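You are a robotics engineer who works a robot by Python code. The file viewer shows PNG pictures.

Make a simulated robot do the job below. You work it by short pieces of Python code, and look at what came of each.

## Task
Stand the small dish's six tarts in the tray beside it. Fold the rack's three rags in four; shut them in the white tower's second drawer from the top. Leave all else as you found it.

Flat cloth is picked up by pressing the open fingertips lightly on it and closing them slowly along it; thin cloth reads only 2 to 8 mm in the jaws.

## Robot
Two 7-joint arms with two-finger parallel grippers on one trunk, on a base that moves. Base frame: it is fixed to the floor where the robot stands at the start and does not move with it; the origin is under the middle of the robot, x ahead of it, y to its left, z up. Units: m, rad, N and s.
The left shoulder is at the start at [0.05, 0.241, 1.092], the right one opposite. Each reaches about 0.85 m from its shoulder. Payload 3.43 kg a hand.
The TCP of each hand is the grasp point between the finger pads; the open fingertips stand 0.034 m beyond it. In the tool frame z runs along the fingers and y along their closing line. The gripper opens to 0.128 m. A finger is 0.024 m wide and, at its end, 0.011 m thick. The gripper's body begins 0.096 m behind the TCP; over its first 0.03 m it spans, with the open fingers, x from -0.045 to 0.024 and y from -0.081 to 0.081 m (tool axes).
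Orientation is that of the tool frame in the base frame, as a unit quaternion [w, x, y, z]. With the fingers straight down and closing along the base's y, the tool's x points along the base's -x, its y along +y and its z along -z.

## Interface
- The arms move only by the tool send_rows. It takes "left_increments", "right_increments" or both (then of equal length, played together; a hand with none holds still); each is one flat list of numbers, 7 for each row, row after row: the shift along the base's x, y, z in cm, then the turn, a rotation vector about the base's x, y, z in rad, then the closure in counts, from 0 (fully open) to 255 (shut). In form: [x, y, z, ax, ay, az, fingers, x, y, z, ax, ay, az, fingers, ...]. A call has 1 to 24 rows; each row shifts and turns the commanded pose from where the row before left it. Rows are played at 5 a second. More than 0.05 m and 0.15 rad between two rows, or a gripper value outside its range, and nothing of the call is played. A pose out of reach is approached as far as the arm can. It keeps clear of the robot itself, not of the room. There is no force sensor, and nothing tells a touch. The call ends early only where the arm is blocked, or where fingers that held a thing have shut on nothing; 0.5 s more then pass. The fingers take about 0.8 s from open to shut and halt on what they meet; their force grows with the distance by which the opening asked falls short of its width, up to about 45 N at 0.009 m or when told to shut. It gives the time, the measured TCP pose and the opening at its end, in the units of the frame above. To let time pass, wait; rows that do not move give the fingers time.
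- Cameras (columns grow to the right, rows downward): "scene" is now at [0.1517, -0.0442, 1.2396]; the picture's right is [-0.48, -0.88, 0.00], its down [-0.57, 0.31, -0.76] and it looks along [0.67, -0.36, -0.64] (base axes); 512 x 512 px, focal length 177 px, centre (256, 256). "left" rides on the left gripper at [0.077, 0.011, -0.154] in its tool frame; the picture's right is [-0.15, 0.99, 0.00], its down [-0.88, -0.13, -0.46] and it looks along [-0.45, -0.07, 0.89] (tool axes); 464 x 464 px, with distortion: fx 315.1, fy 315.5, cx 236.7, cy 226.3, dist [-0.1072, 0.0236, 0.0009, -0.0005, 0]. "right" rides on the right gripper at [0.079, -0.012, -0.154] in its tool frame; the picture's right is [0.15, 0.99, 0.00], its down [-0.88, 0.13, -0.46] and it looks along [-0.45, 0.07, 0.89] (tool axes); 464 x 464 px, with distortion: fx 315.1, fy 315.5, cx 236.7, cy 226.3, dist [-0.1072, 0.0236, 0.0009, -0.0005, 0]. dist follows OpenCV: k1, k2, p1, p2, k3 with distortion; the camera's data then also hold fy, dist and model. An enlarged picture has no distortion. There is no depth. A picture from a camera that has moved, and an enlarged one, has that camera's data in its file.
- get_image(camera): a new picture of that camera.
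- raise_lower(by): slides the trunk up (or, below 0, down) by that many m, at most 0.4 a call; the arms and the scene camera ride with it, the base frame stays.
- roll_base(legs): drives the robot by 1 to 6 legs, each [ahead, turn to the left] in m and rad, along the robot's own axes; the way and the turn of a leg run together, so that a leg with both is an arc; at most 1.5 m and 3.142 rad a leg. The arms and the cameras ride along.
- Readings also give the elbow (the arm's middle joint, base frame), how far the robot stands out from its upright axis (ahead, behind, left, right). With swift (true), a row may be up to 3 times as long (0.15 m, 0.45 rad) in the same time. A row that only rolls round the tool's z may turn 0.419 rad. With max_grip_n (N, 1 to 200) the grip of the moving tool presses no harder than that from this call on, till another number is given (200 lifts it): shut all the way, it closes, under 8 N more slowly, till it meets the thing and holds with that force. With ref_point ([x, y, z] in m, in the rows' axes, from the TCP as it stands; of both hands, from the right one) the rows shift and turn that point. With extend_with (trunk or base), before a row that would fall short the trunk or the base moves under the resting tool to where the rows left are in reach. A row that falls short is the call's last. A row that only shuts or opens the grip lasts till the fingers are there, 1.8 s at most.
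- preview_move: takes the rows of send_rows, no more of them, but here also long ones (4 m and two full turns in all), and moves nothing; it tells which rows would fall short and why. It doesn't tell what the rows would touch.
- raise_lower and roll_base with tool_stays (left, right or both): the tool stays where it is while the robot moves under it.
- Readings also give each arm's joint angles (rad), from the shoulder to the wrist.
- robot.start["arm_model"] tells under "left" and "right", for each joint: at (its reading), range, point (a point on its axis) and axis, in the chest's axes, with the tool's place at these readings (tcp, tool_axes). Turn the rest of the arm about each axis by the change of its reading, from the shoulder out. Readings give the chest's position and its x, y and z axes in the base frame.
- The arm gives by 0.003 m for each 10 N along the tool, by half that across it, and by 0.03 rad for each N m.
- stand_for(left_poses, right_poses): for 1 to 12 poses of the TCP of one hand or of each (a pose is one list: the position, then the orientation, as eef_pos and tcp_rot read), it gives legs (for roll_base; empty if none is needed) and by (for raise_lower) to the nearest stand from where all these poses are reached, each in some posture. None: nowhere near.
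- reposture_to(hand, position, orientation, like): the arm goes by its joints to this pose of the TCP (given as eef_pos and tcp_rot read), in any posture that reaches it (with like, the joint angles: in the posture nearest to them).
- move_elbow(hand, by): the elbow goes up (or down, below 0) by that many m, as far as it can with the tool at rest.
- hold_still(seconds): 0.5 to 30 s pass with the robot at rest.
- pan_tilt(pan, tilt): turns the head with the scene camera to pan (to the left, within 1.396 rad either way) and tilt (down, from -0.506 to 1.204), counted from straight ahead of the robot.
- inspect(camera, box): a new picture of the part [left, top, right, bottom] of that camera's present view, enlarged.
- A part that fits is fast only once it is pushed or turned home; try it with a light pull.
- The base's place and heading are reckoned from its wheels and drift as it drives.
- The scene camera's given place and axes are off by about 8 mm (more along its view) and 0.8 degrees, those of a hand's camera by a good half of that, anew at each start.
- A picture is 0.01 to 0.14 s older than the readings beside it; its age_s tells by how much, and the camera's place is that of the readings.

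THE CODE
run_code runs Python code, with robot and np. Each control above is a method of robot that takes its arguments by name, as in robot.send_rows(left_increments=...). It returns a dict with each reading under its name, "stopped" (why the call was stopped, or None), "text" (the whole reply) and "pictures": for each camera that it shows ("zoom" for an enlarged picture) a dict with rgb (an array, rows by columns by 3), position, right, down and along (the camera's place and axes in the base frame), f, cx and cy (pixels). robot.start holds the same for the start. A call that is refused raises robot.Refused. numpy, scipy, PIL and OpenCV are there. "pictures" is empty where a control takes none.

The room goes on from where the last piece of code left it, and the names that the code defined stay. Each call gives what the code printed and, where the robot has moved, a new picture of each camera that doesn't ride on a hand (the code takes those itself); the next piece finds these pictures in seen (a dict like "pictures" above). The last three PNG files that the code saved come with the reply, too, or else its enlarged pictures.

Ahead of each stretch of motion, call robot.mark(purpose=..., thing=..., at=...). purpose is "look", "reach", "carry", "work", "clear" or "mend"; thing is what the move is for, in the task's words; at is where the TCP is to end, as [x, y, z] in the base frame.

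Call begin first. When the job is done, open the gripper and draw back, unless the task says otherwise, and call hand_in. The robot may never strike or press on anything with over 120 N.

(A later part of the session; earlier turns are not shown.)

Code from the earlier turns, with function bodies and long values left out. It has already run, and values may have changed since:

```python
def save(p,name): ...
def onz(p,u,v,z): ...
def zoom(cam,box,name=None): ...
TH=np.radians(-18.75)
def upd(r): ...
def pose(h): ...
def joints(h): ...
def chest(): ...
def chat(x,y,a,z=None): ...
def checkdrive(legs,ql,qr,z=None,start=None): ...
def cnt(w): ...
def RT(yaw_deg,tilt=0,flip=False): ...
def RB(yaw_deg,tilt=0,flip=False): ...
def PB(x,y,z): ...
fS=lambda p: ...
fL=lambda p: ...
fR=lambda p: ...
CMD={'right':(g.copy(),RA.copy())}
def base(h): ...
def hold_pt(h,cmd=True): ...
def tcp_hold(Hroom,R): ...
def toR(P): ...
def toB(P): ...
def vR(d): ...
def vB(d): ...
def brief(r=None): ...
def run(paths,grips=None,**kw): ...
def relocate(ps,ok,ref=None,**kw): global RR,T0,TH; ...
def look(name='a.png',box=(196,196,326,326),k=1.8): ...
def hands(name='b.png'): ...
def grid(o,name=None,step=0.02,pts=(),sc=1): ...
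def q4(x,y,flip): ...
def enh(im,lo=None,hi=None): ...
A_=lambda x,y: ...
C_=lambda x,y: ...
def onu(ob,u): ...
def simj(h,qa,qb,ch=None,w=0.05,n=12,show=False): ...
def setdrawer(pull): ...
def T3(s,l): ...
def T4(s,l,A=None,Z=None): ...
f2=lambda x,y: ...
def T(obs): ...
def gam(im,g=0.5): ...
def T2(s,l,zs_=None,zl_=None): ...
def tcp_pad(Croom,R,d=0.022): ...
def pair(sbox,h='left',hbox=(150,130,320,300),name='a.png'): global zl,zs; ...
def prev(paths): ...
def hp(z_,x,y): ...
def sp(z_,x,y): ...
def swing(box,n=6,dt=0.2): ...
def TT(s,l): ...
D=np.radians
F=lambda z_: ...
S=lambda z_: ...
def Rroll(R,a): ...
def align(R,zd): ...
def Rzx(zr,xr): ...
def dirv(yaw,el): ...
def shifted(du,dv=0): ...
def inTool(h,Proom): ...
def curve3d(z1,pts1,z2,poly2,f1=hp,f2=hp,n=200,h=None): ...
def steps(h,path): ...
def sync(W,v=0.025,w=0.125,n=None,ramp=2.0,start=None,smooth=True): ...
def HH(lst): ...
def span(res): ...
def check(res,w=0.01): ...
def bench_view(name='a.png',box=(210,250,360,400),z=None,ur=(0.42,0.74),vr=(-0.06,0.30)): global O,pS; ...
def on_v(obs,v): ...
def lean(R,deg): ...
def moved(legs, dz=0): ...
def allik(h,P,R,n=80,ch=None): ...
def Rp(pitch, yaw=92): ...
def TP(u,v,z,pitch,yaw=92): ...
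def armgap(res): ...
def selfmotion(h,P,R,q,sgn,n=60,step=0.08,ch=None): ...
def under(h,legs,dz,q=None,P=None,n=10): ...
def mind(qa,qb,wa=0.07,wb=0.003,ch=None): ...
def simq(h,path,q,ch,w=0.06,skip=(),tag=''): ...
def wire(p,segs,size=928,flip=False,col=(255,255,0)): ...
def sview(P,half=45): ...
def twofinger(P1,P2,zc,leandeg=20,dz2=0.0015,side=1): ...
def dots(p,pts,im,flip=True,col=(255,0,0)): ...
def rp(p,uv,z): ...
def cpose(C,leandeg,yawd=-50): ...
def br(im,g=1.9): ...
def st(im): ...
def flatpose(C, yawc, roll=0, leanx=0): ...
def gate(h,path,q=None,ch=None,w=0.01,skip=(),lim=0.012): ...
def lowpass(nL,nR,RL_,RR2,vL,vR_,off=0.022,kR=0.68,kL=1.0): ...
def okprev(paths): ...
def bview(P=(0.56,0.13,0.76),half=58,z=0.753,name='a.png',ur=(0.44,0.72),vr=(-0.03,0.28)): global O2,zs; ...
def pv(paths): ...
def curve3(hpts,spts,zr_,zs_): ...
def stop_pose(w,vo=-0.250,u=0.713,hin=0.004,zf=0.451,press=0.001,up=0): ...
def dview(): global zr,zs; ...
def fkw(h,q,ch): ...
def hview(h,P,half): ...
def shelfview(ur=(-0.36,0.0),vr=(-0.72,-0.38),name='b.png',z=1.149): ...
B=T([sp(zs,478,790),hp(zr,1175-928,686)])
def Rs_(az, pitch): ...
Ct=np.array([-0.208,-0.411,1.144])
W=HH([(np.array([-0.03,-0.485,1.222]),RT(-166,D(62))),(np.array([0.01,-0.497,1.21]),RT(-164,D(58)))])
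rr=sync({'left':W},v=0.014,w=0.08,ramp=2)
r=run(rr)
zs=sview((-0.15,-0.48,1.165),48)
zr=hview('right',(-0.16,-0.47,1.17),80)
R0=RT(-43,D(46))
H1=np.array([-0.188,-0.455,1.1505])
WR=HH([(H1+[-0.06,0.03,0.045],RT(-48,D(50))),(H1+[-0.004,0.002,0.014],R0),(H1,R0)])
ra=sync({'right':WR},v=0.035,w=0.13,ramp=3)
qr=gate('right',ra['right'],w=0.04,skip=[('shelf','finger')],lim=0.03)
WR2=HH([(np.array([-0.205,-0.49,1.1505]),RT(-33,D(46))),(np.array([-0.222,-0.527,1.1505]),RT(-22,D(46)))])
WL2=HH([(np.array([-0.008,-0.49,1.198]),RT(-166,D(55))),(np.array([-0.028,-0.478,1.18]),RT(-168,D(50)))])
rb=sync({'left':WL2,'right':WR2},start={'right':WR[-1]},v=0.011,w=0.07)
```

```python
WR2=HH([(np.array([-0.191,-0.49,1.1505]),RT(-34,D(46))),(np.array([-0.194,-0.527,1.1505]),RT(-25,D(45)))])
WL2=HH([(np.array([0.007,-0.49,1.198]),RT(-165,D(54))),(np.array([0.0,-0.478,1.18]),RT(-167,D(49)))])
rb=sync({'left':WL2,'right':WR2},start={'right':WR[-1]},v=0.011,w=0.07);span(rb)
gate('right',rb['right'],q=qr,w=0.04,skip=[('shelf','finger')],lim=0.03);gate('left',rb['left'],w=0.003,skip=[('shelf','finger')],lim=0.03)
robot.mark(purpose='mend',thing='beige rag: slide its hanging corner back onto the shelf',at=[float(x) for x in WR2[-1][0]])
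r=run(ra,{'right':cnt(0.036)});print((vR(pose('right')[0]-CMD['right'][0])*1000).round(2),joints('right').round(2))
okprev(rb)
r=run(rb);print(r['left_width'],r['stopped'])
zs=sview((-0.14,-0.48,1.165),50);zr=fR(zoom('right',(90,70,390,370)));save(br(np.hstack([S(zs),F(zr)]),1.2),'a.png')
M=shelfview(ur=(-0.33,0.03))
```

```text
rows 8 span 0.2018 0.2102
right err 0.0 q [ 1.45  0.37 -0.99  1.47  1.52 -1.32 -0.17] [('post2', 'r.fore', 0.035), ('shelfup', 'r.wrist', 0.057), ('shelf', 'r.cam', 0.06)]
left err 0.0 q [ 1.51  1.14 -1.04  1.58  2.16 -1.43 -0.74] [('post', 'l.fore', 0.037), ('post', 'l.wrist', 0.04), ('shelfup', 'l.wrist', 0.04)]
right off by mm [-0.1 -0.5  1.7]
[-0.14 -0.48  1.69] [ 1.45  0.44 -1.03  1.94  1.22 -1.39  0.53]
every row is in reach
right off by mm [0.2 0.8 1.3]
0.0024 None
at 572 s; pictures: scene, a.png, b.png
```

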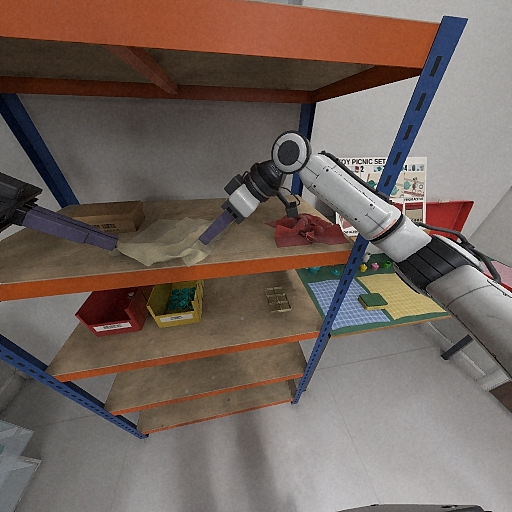

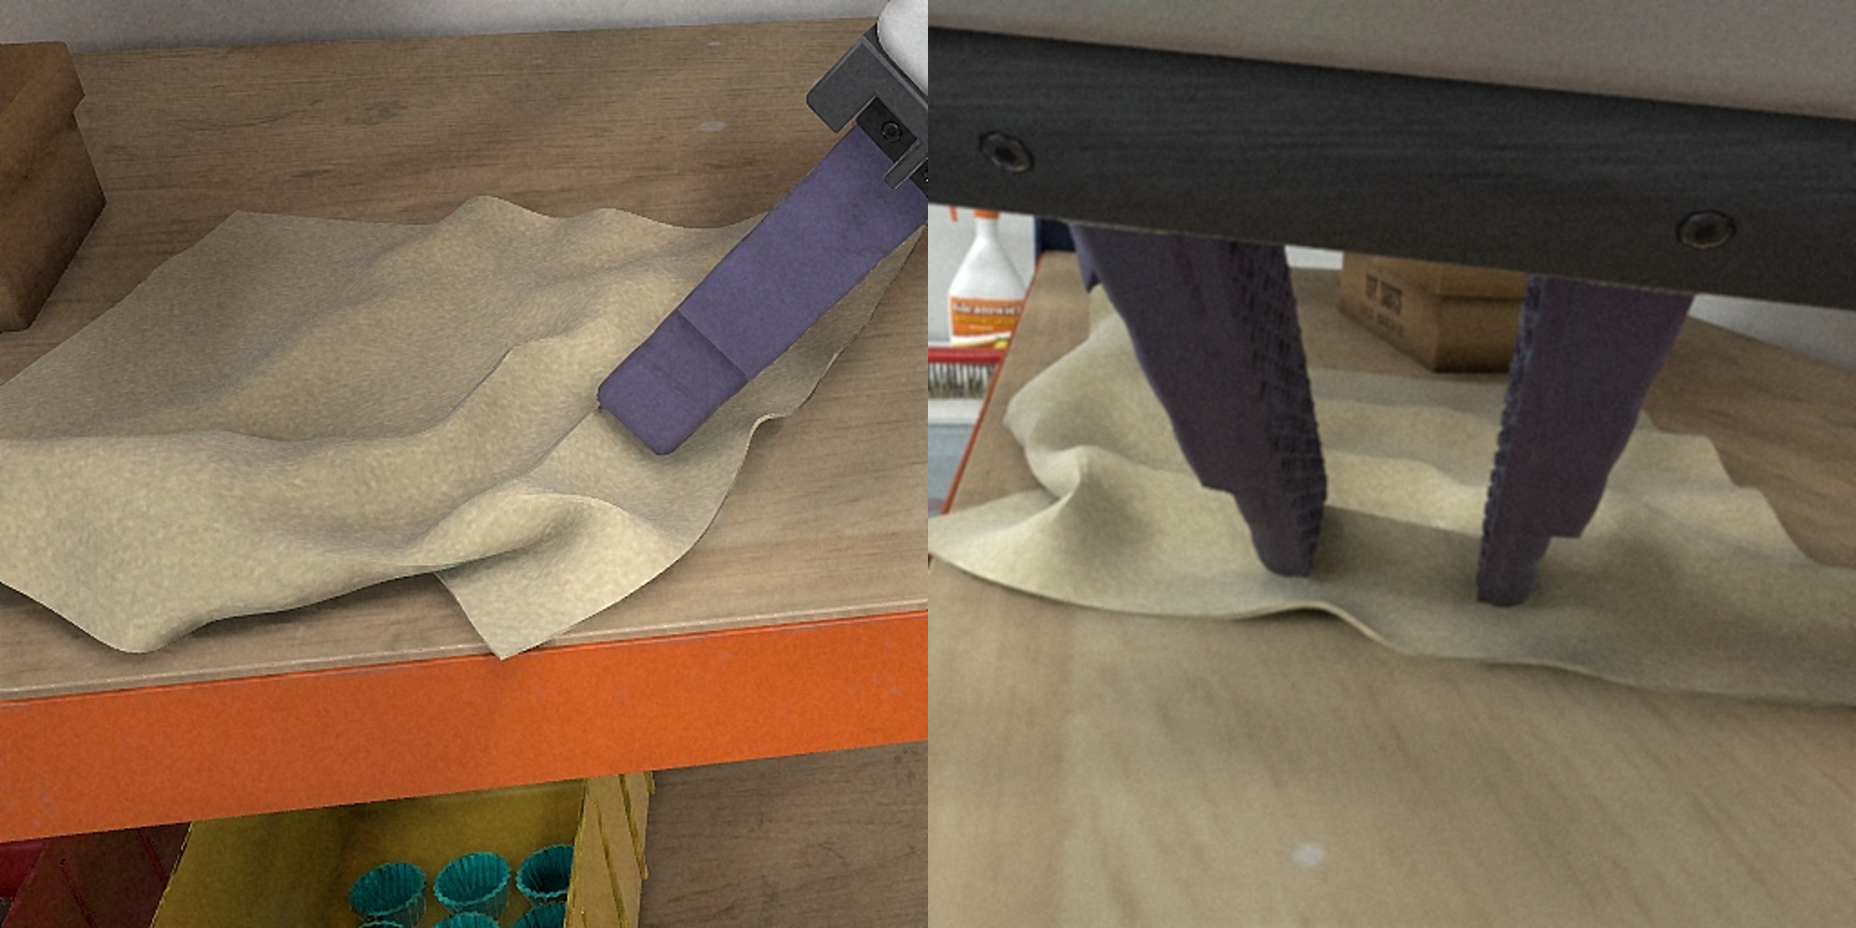

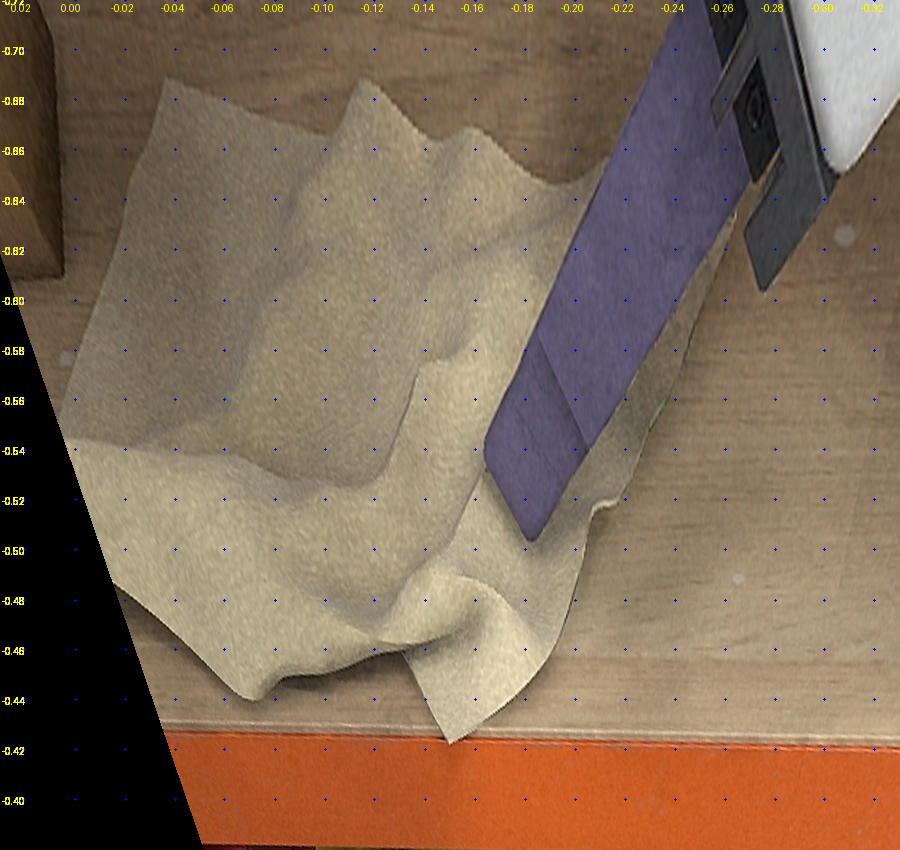

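```python
Bc=toR(onz(*sp(zs,503,659),1.1475));E1=toR(onz(*sp(zs,440,577),1.1475));E2=toR(onz(*sp(zs,600,608),1.1475));print(Bc.round(4),E1.round(4),E2.round(4))
e=(E1-Bc)[:2];e/=np.linalg.norm(e);nn=np.array([e[1],-e[0]]);yaw=np.degrees(np.arctan2(e[1],e[0]));print(e,nn,yaw)
HB=np.r_[Bc[:2]+0.0135*e+0.008*nn,1.1503];RBr=RT(yaw,D(50));print(HB)
H0=hold_pt('right')
WR=HH([(H0+[0,0.004,0.022],RT(-28,D(46))),(np.array([-0.17,-0.47,1.183]),RT(-45,D(48))),(HB+[-0.001,0.002,0.016],RBr),(HB,RBr)])
ra=sync({'right':WR},v=0.022,w=0.12,ramp=3);qr=gate('right',ra['right'],w=0.04,skip=[('shelf','finger')],lim=0.03);okprev(ra);print(mind(joints('left'),qr,0.003,0.04))
robot.mark(purpose='reach',thing='beige rag',at=[float(x) for x in WR[-1][0]])
r=run(ra,{'right':cnt(0.035)});print((vR(pose('right')[0]-CMD['right'][0])*1000).round(2),joints('right').round(2))
zs=sview((-0.15,-0.45,1.155),24);zr=fR(zoom('right',(130,110,330,310)));save(br(np.hstack([S(zs),F(zr)]),1.2),'a.png')
```

```text
[-0.1494 -0.4247  1.1475] [-0.1314 -0.4597  1.1475] [-0.1695 -0.4401  1.1475]
[ 0.4577 -0.8891] [-0.8891 -0.4577] -62.761278917478585
[-0.1503 -0.4404  1.1503]
right err 0.0 q [ 1.57  0.25 -1.21  2.03  0.91 -1.56  1.13] [('post2', 'r.fore', 0.036), ('shelfup', 'r.wrist', 0.036), ('shelfup', 'r.fore', 0.043)]
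every row is in reach
(0.106, 'l.finger', 'r.finger')
right off by mm [-0.8  0.6  2.1]
[-0.76  0.59  2.08] [ 1.55  0.24 -1.19  2.04  0.9  -1.58  1.12]
at 575 s; pictures: scene, a.png
```

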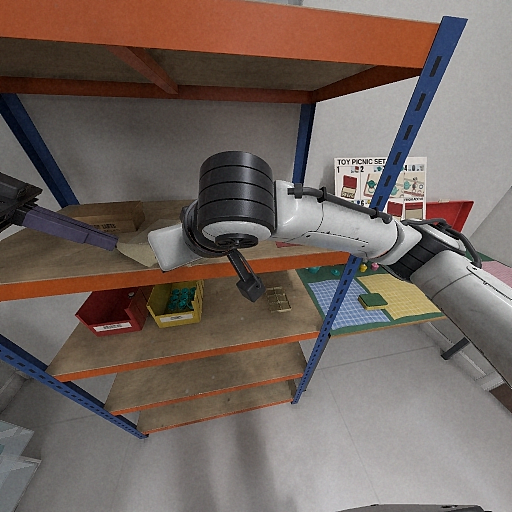

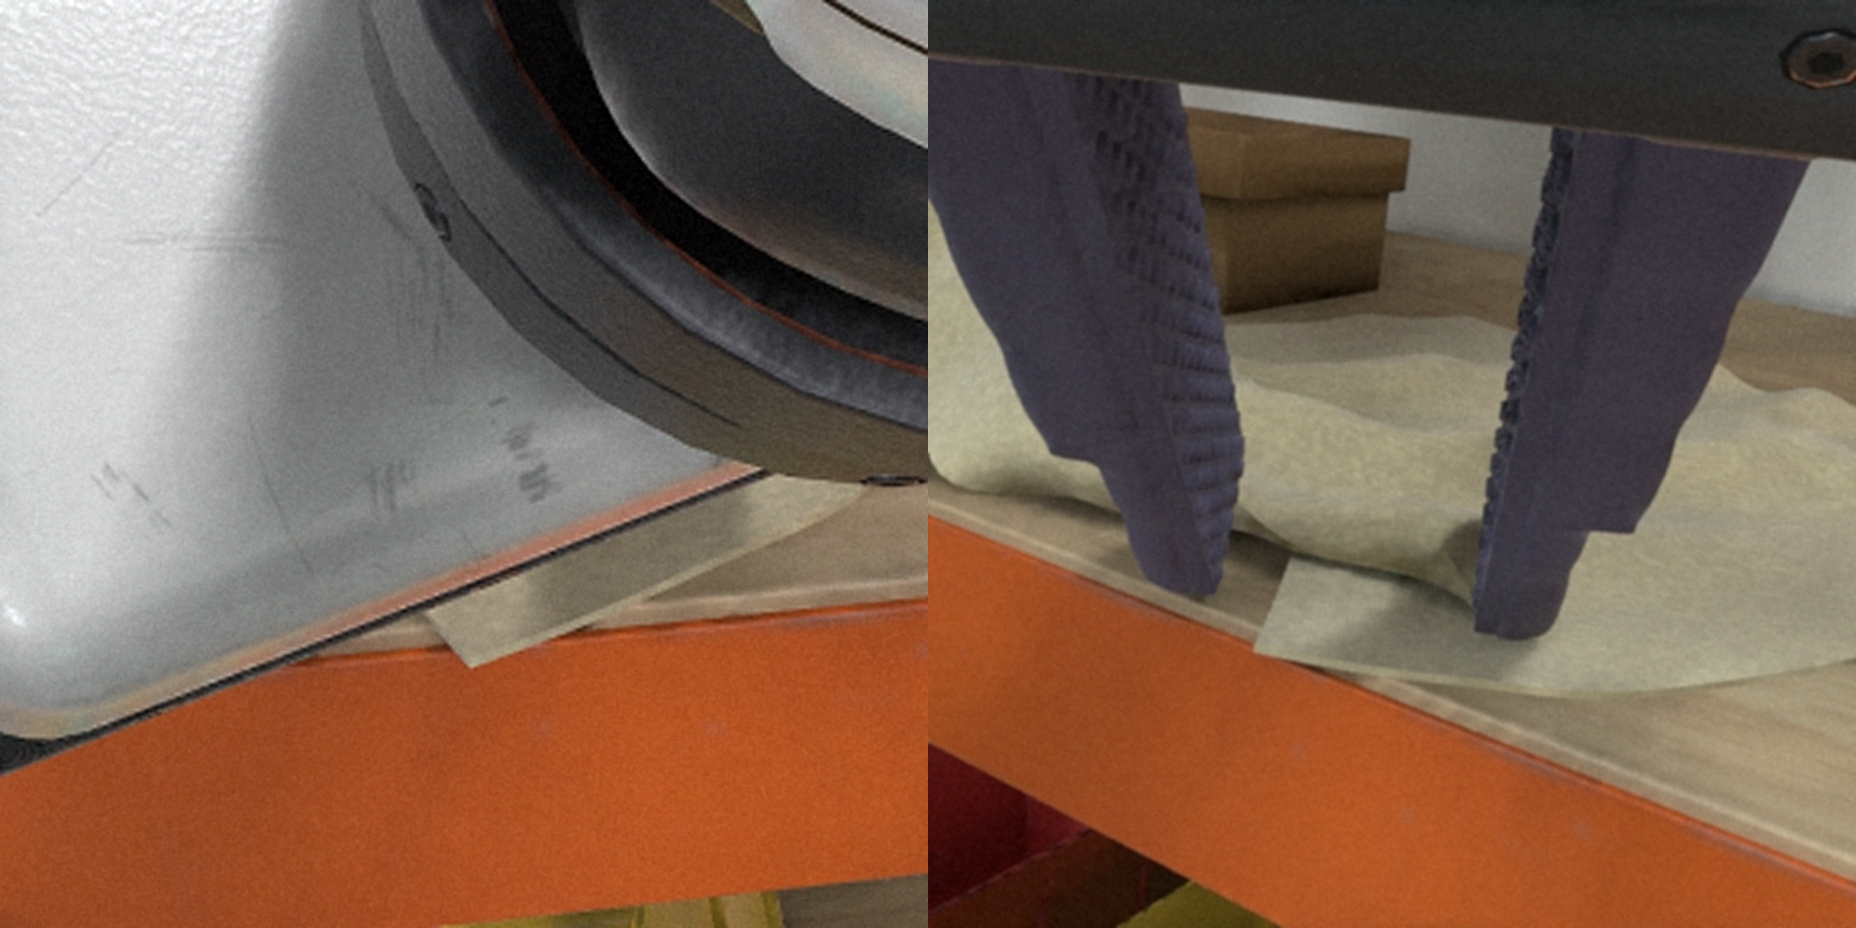

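```python
WR=HH([(np.array([-0.192,-0.451,1.1503]),RT(-36,D(48)))])
ra=sync({'right':WR},v=0.009,w=0.08);qr=gate('right',ra['right'],w=0.04,skip=[('shelf','finger')],lim=0.03);okprev(ra)
r=run(ra);print((vR(pose('right')[0]-CMD['right'][0])*1000).round(2),vR(pose('right')[1][:,1]).round(3))
zs=sview((-0.17,-0.45,1.155),28);zr=fR(zoom('right',(130,110,330,310)));save(br(np.hstack([S(zs),F(zr)]),1.2),'a.png')
```

```text
right err 0.0 q [ 1.44  0.52 -1.05  1.95  1.32 -1.26  0.38] [('post2', 'r.fore', 0.069), ('post2', 'r.upper', 0.069), ('shelf', 'r.body', 0.076)]
every row is in reach
right off by mm [ 0.5 -0.   1.8]
[ 0.45 -0.01  1.77] [ 0.587  0.81  -0.   ]
at 576 s; pictures: scene, a.png
```

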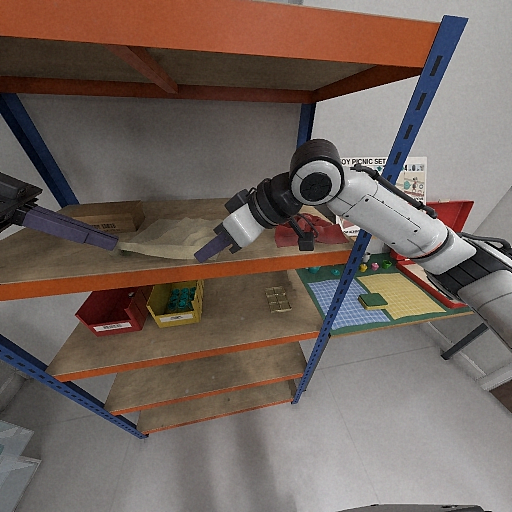

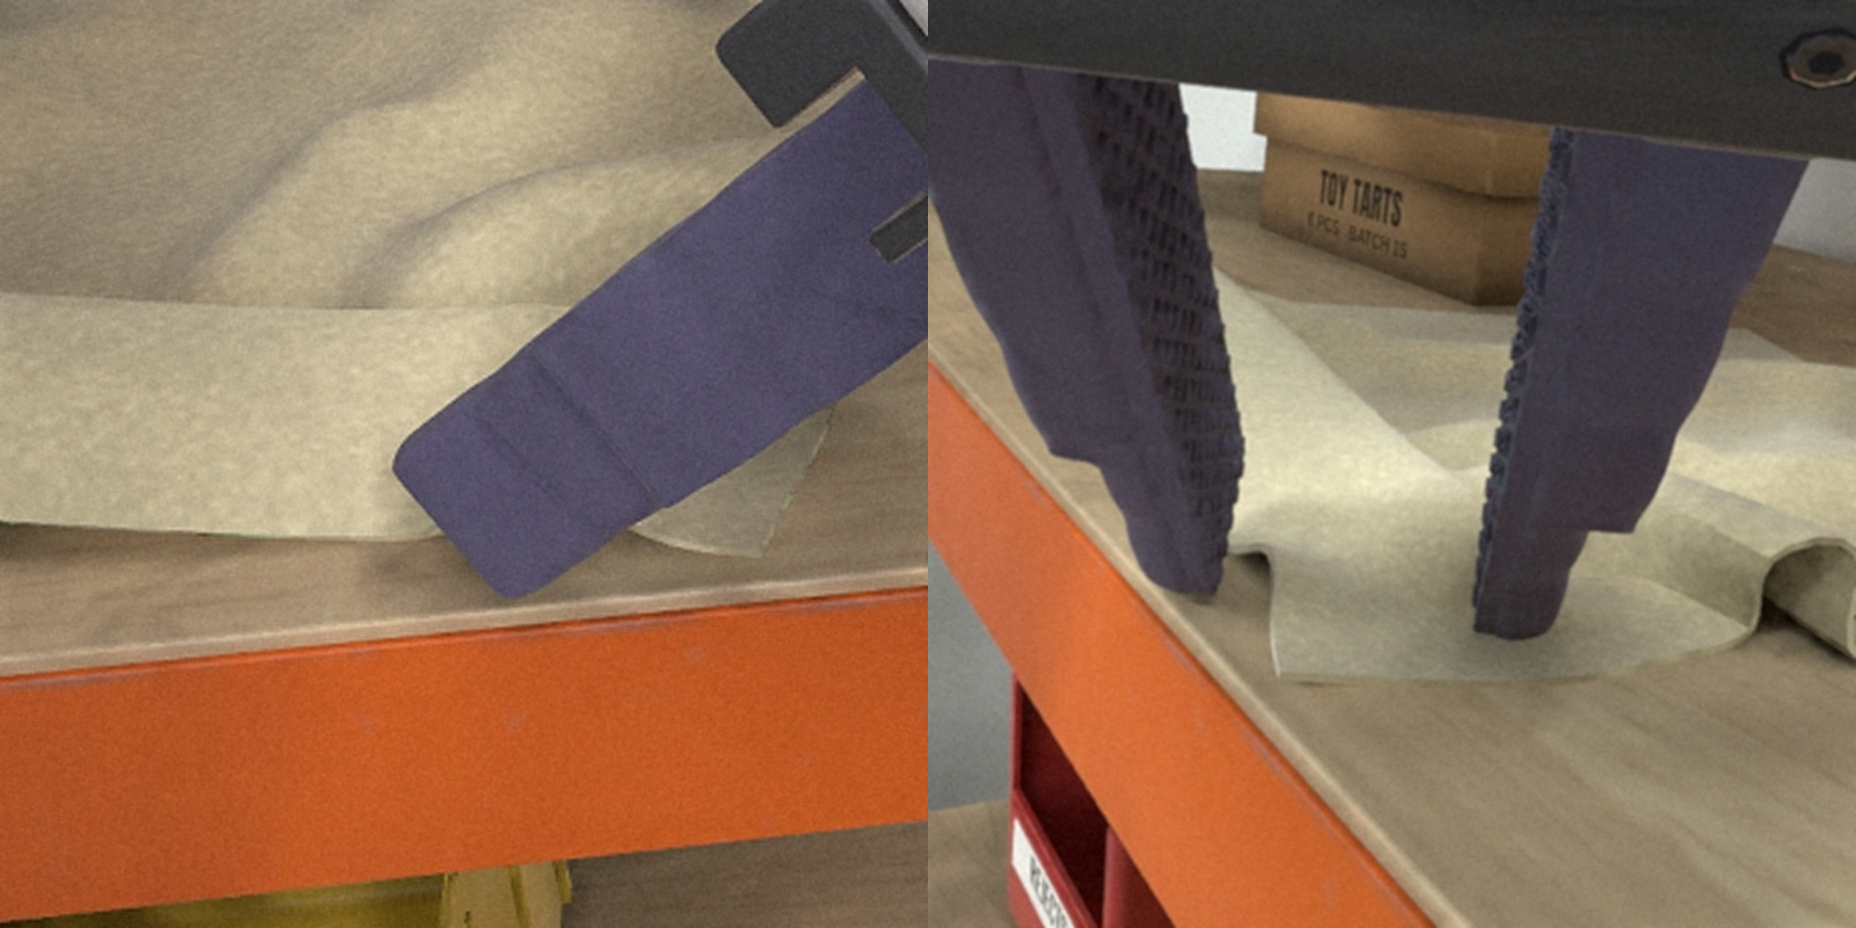

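```python
p,R=base('right');y=R[:,1]
ws=[0.035,0.029,0.023,0.017,0.011,0.005]
P=[(p-y*(0.035-w)/2*0.8-[0,0,0.0005],R) for w in ws]
r=run({'right':P},{'right':[cnt(0.029),cnt(0.023),cnt(0.017),cnt(0.013),255,255]},max_grip_n=14)
if r['right_width']>0.006: r=run({'right':[base('right')]},{'right':255})
print(r['right_width'],r['left_width'],r['stopped'],hold_pt('left'),hold_pt('right'))
zs=sview((-0.19,-0.46,1.155),24);zr=fR(zoom('right',(160,130,300,270)));save(br(np.hstack([S(zs),F(zr)]),1.3),'a.png')
```

```text
right off by mm [-0.5 -0.5  2.2]
0.0019 0.0024 None [-0.    -0.478  1.18 ] [-0.1991 -0.4607  1.1498]
at 579 s; pictures: scene, a.png
```

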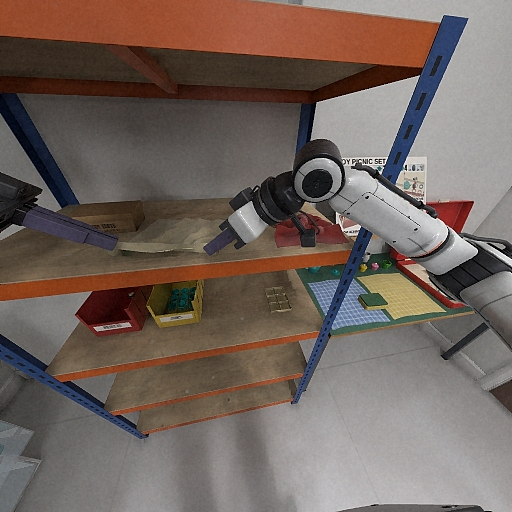

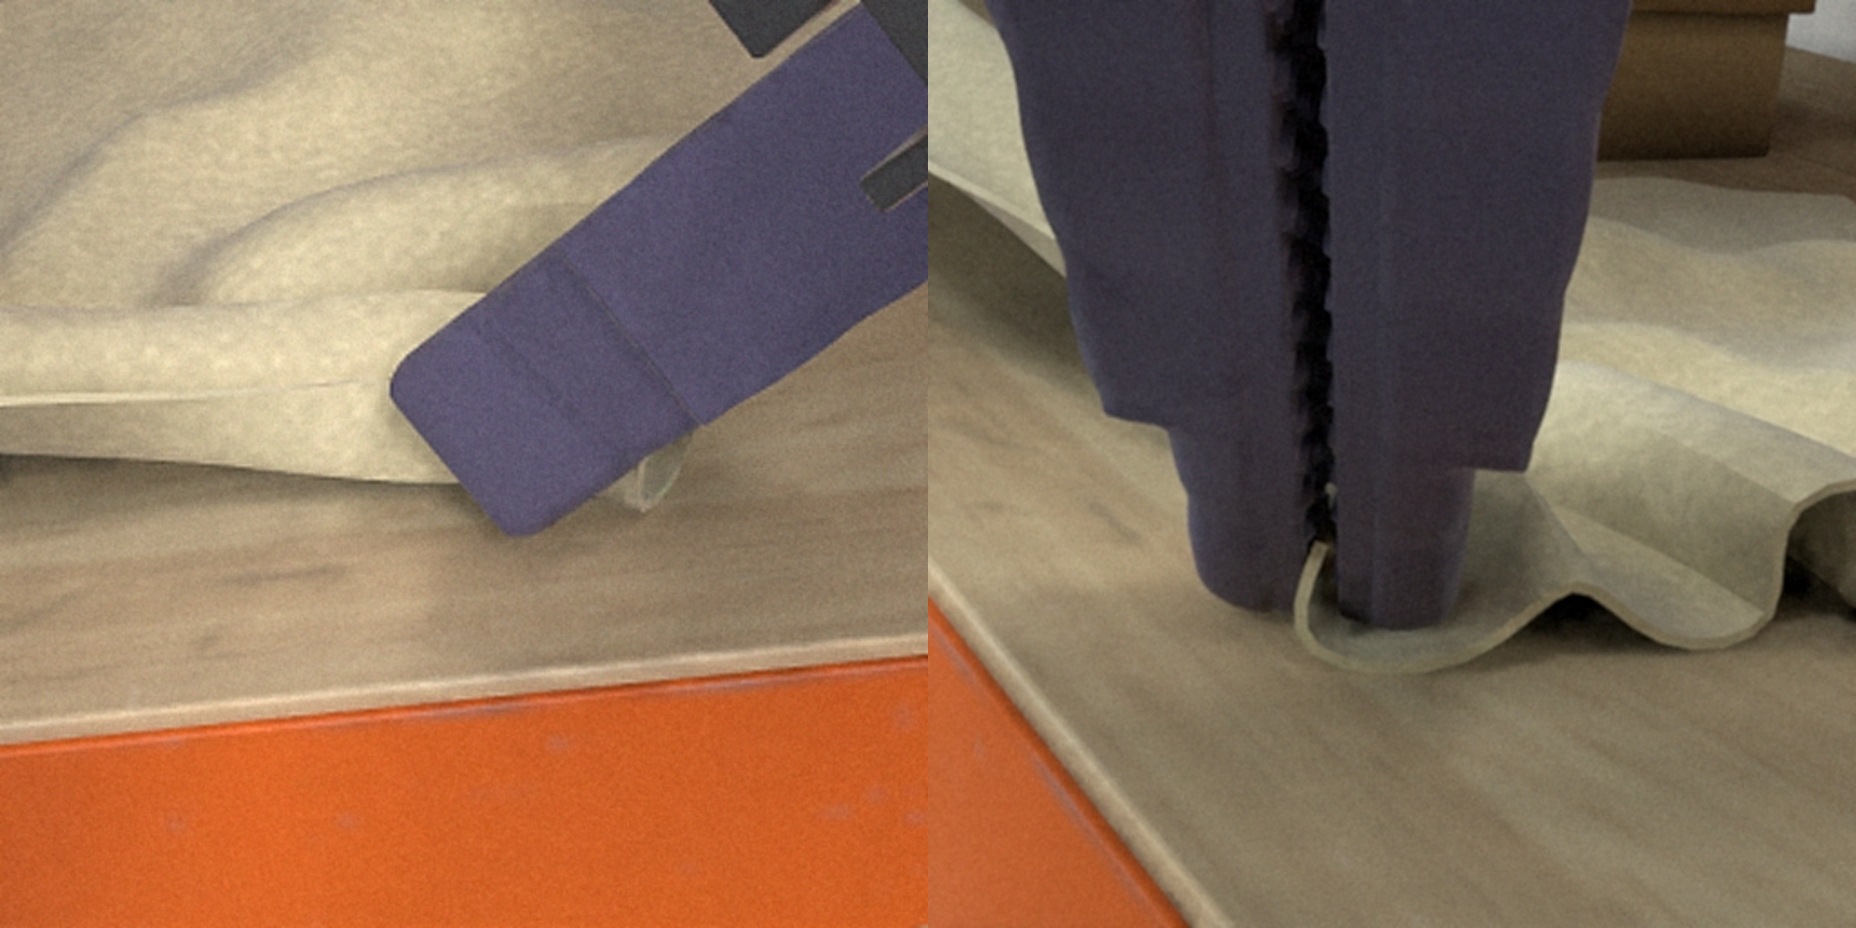

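```python
HL,HR=hold_pt('left'),hold_pt('right')
WL=HH([(np.array([0.0,-0.465,1.195]),RT(-168,D(51))),(np.array([-0.012,-0.39,1.225]),RT(-168,D(52)))])
WR=HH([(np.array([-0.201,-0.455,1.175]),RT(-28,D(50))),(np.array([-0.216,-0.385,1.225]),RT(-16,D(52)))])
rr=sync({'left':WL,'right':WR},v=0.018,w=0.1);span(rr)
gate('left',rr['left'],w=0.003,skip=[('shelf','finger')],lim=0.025);gate('right',rr['right'],w=0.003,skip=[('shelf','finger')],lim=0.025);okprev(rr)
robot.mark(purpose='carry',thing='beige rag',at=[float(x) for x in tcp_hold((0.42,0.24,0.89),RT(-76,D(36)))])
r=run(rr);print(r['left_width'],r['right_width'])
assert r['left_width']>0.0015 and r['right_width']>0.0014
checkdrive([[-0.17,0]],joints('left'),joints('right'))
r=upd(robot.roll_base(legs=[[-0.17,0]]));CMD.clear();brief(r)
P=(hold_pt('left')+hold_pt('right'))/2+[0,0,-0.1]
zs=sview(P,75);l,r_=hands();save(br(S(zs),1.2),'a.png')
```

```text
rows 8 span 0.2022 0.2045
left err 0.0 q [ 1.54  1.33 -0.95  1.86  2.3  -1.39 -0.59] [('shelfup', 'l.wrist', 0.025), ('shelfup', 'l.fore', 0.032), ('post', 'l.fore', 0.06)]
right err 0.0 q [ 1.47  0.63 -0.84  1.94  1.77 -1.32 -0.01] [('shelfup', 'r.wrist', 0.05), ('shelfup', 'r.fore', 0.057), ('post2', 'r.fore', 0.065)]
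every row is in reach
0.0024 0.0019
end [-0.1885  0.2062] -93.77112778998249 [('shelfup', 'l.wrist', 0.042), ('shelfup', 'l.fore', 0.049), ('shelfup', 'r.wrist', 0.057), ('shelfup', 'r.fore', 0.064), ('shelf', 'r.finger', 0.074)]
stopped: None  t 583.0
left tcp [ 0.0178 -0.2172  1.2511] hold [-0.0007 -0.2212  1.2249] z-axis [-0.771 -0.165 -0.615] y-axis [ 0.209 -0.978  0.001] w 0.0024 elbow [0.337 0.034 1.231] q [ 1.52  1.33 -0.92  1.87  2.3  -1.4  -0.59]
right tcp [-0.2233 -0.212   1.2505] hold [-0.2052 -0.2171  1.2243] z-axis [ 0.755 -0.218 -0.618] y-axis [0.279 0.96  0.002] w 0.0019 elbow [-0.623 -0.072  1.212] q [ 1.47  0.63 -0.85  1.94  1.77 -1.31 -0.01]
base uv [-0.1944  0.2102] head -93.9 chest z 1.2243 out [0.47, 0.28, 0.6, 0.48]
at 583 s; pictures: scene, b.png, a.png
```

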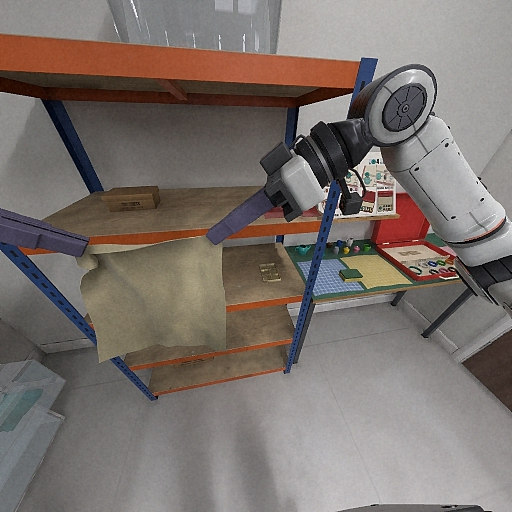

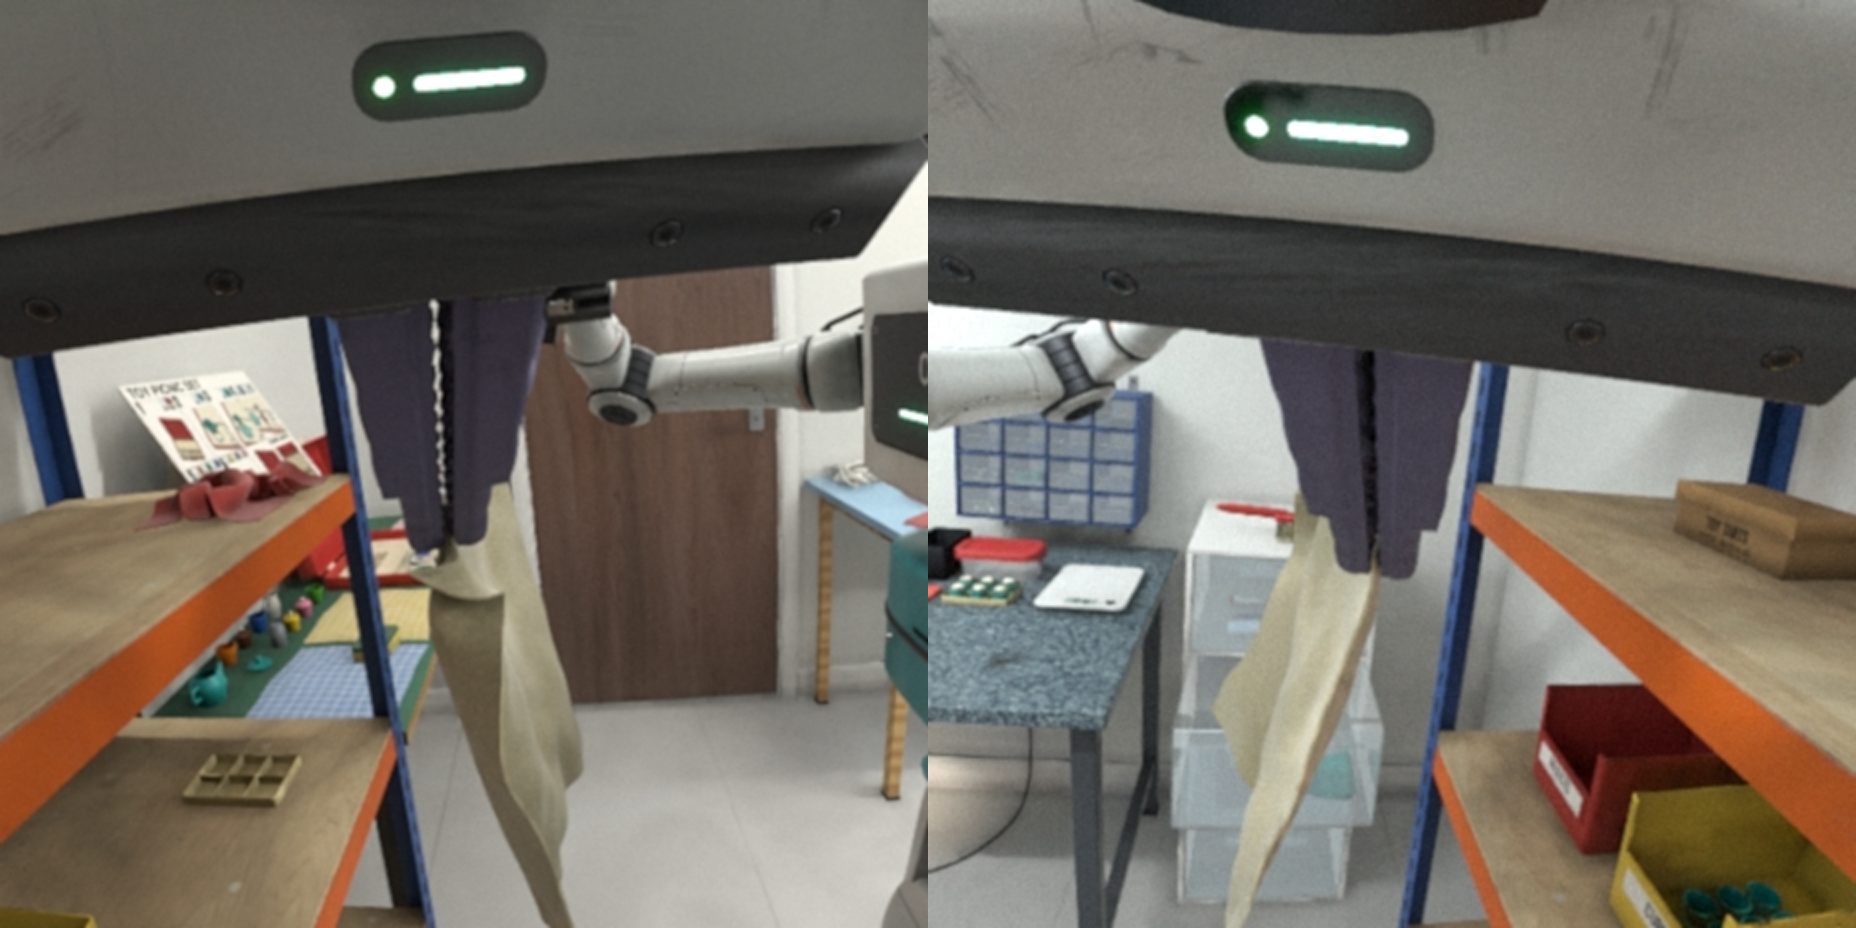

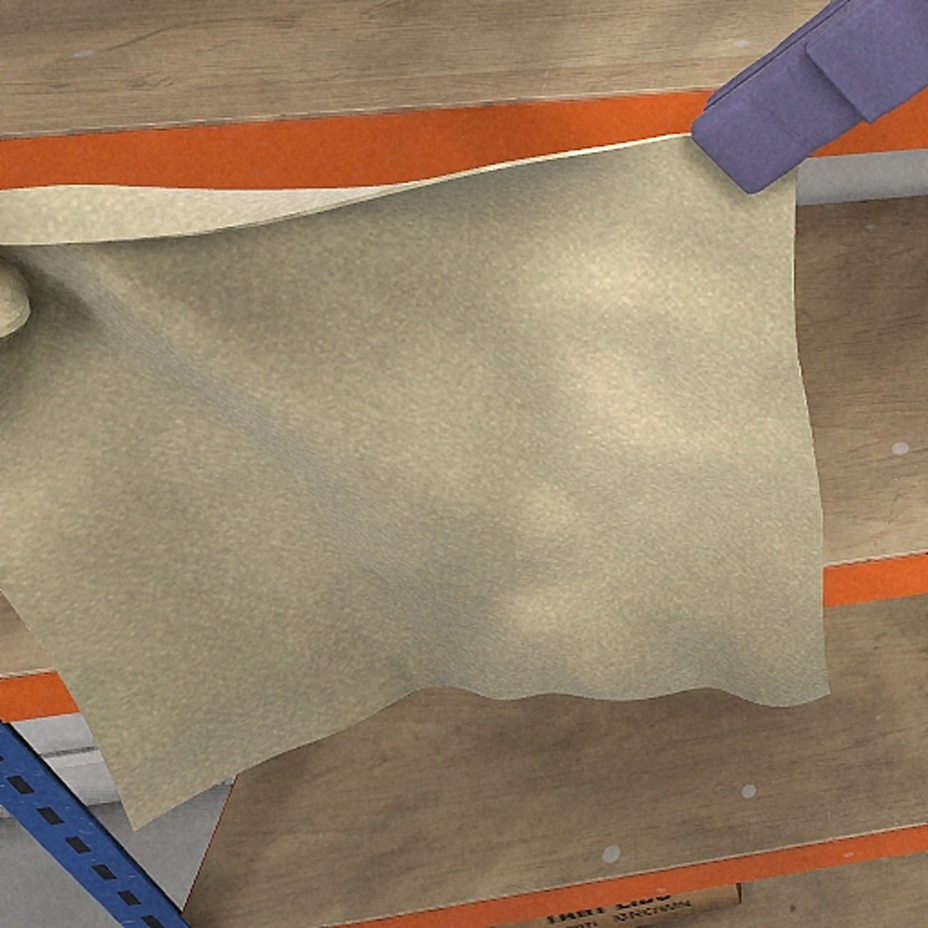

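```python
za=sview(hold_pt('left')+[-0.01,0,-0.015],24);zb=sview(hold_pt('right')+[0.0,0,-0.01],18)
save(br(np.hstack([S(za),S(zb)]),1.3),'a.png')
zl=fL(zoom('left',(170,120,310,260)));zr=fR(zoom('right',(170,110,310,250)));save(br(np.hstack([F(zl),F(zr)]),1.3),'b.png')
```

```text
at 588 s; pictures: a.png, b.png
```

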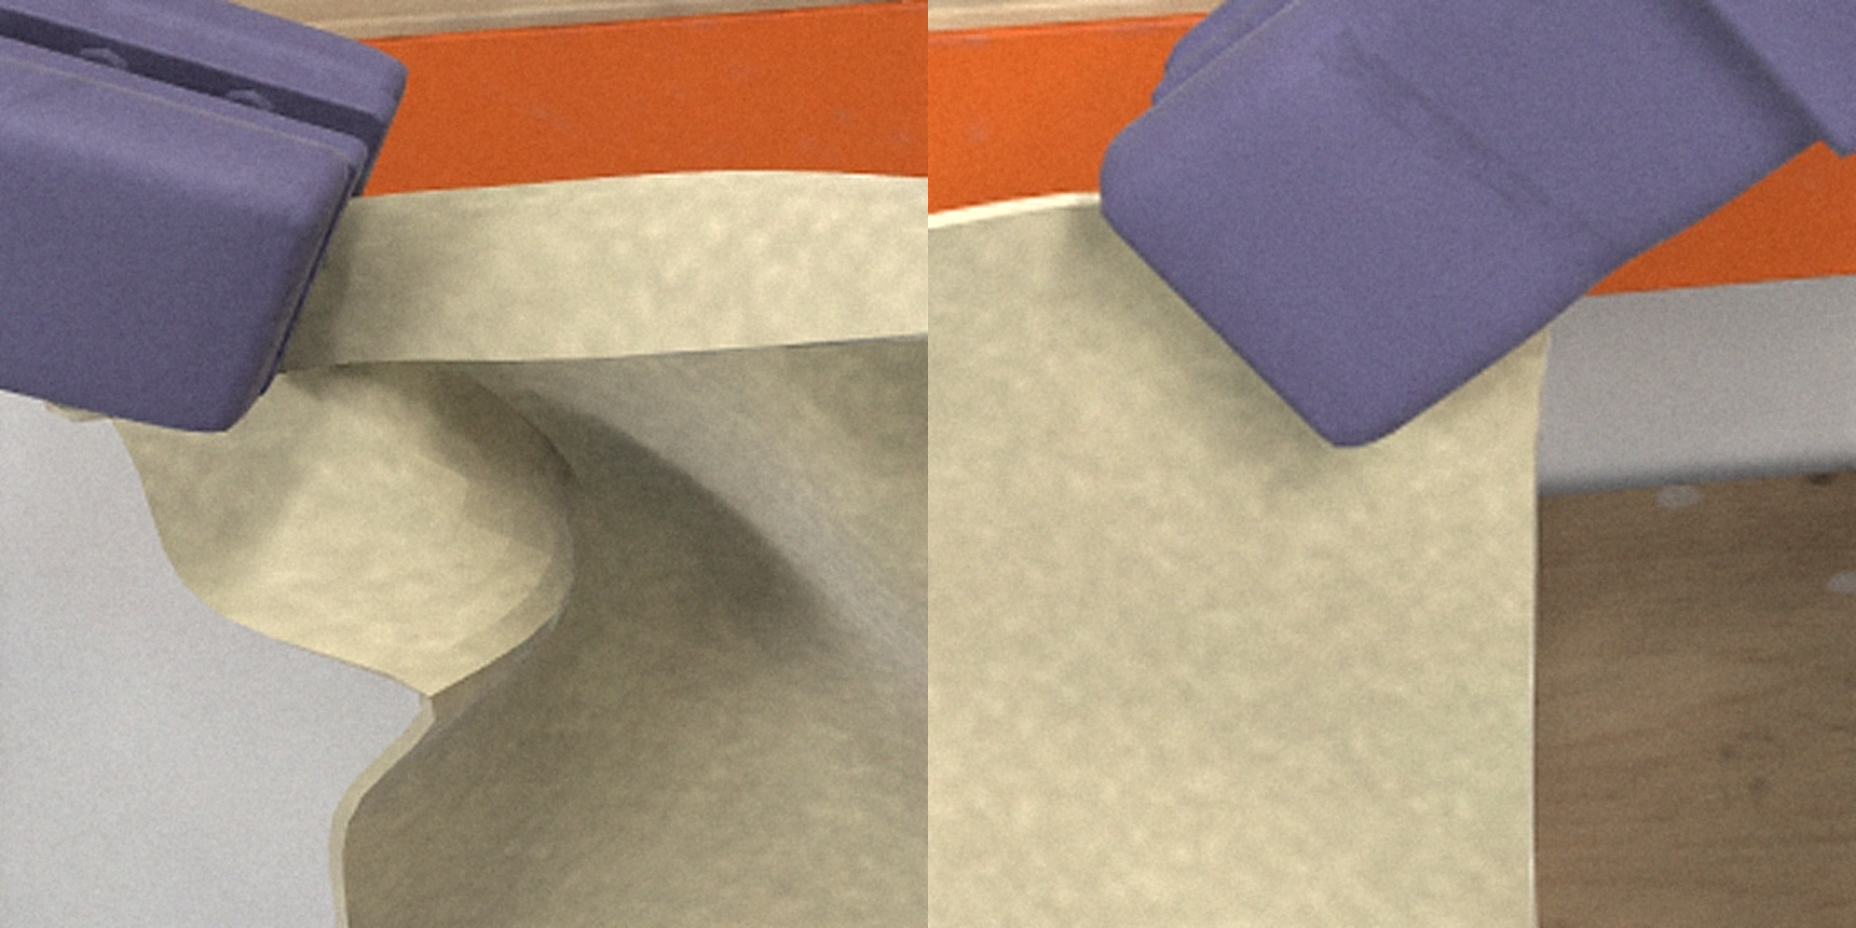

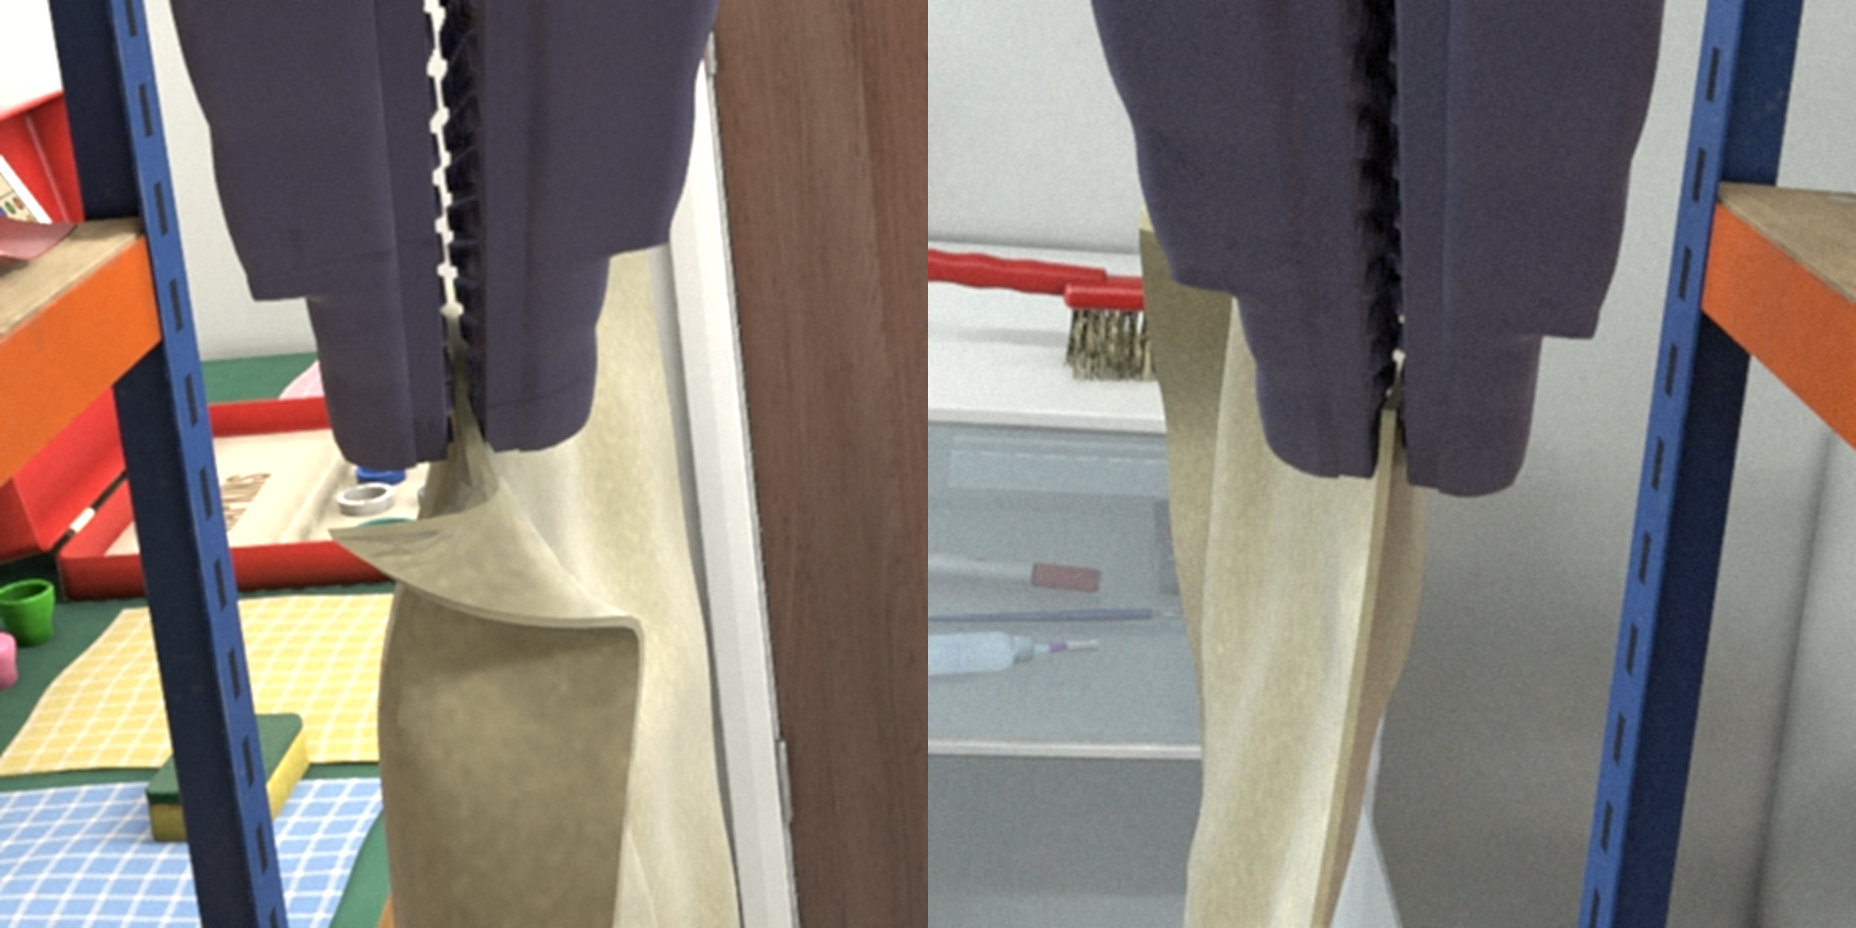

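```python
def stand(u,v,hd,z): 
    p=toB([u,v,0]);return chat(p[0],p[1],TH+D(hd),z)
def holdB(x,y,z): return toR(PB(x,y,z))
for zc in (1.005,1.10):
    dz=zc-chest()[0][2];print('chest',zc)
    # carry pose before the trunk sinks
    WL=HH([(holdB(0.385,0.15,1.17),RB(-75,D(46))),(holdB(0.32,0.058,0.885-dz),RB(-76,D(34)))])
    WR=HH([(holdB(0.385,-0.057,1.17),RB(76,D(46))),(holdB(0.32,-0.152,0.885-dz),RB(74,D(36)))])
    rr=sync({'left':WL,'right':WR},v=0.03);span(rr)
    ql=simq('left',rr['left'],joints('left'),chest(),0.003);qr=simq('right',rr['right'],joints('right'),chest(),0.003);prev(rr)
    s=checkdrive([[0,1.639],[0.294,0]],ql,qr,z=zc)
    chA=stand(0.10,0.21,0,zc)
    stL=(tcp_hold((0.42,0.268,0.885),RT(-76,D(34))),RT(-76,D(34)));stR=(tcp_hold((0.42,0.058,0.885),RT(74,D(36))),RT(74,D(36)))
    WL=HH([((0.53,0.243,0.85),RT(-76,D(34))),((0.72,0.243,0.803),RT(-76,D(32))),((0.61,0.243,0.797),lean(RT(-78,D(34)),14)),((0.53,0.243,0.765),lean(RT(-80,D(36)),40))])
    WR=HH([((0.53,0.033,0.85),RT(74,D(36))),((0.72,0.033,0.803),RT(74,D(32))),((0.61,0.033,0.797),lean(RT(76,D(36)),14)),((0.53,0.033,0.765),lean(RT(80,D(40)),40))])
    r2=sync({'left':WL,'right':WR},start={'left':stL,'right':stR})
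    simq('left',r2['left'],ql,chA,0.003,skip=[('bench','finger')]);simq('right',r2['right'],qr,chA,0.003,skip=[('bench','finger')])
```

```text
chest 1.005
rows 9 span 0.2048 0.21
 left err 0.0 q [ 1.61  0.92 -1.15  2.39  1.81 -1.27  0.19] elb [ 0.27 -0.07  1.24] [('shelfup', 'l.body', 0.174), ('shelf', 'l.body', 0.204), ('shelfup', 'l.wrist', 0.204), ('shelf', 'l.finger', 0.206)]
 right err 0.0 q [ 1.17  1.31 -0.69  2.41  1.99 -1.35 -0.16] elb [-0.74  0.1   1.2 ] [('shelfup', 'r.body', 0.185), ('shelf', 'r.finger', 0.211), ('shelf', 'r.body', 0.216), ('shelfup', 'r.wrist', 0.223)]
every row is in reach
end [0.0996 0.2103] 0.022063272933168804 [('post', 'r.fore', 0.064), ('post', 'r.upper', 0.064), ('shelf', 'r.fore', 0.086), ('shelf', 'r.upper', 0.086), ('post2', 'r.fore', 0.1)]
 left err 0.0 q [ 1.17  0.88 -1.52  2.46  0.42 -1.03  0.15] elb [0.35 0.68 0.92] [('heater', 'l.fore', 0.02), ('heater', 'l.upper', 0.026), ('heater', 'l.cam', 0.045), ('scale', 'l.finger', 0.062)]
 right err 0.0 q [ 0.46  1.54 -0.9   2.35  1.39 -0.22 -0.94] elb [ 0.17 -0.34  0.99] [('leg', 'r.finger', 0.037), ('tower', 'r.body', 0.052), ('post', 'r.fore', 0.06), ('post', 'r.upper', 0.06)]
chest 1.1
rows 11 span 0.2047 0.21
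 left err 0.0 q [ 1.38  0.97 -1.31  2.46  1.48 -1.13  0.17] elb [ 0.28 -0.06  1.19] [('shelfup', 'l.body', 0.174), ('shelfup', 'l.wrist', 0.204), ('shelf', 'l.body', 0.207), ('shelf', 'l.finger', 0.207)]
 right err 0.0 q [ 0.9   1.42 -0.83  2.49  1.73 -1.08 -0.29] elb [-0.74  0.14  1.2 ] [('shelfup', 'r.body', 0.185), ('shelf', 'r.finger', 0.212), ('shelf', 'r.body', 0.217), ('shelfup', 'r.wrist', 0.224)]
every row is in reach
end [0.0996 0.2103] 0.022063272933168804 [('shelf', 'r.fore', 0.028), ('shelf', 'r.upper', 0.028), ('post', 'r.fore', 0.081), ('post', 'r.upper', 0.081), ('post2', 'r.fore', 0.101)]
 left err 0.0 q [ 0.87  0.86 -1.54  2.3   0.11 -0.88  0.14] elb [0.32 0.67 0.96] [('heater', 'l.cam', 0.045), ('heater', 'l.fore', 0.054), ('scale', 'l.finger', 0.062), ('bench', 'l.body', 0.064)]
 right err 0.0 q [ 0.31  1.37 -0.99  2.16  1.29 -0.09 -1.09] elb [ 0.18 -0.33  1.03] [('leg', 'r.finger', 0.037), ('shelf', 'r.fore', 0.042), ('shelf', 'r.upper', 0.042), ('tower', 'r.body', 0.052)]
at 589 s; pictures: scene
```

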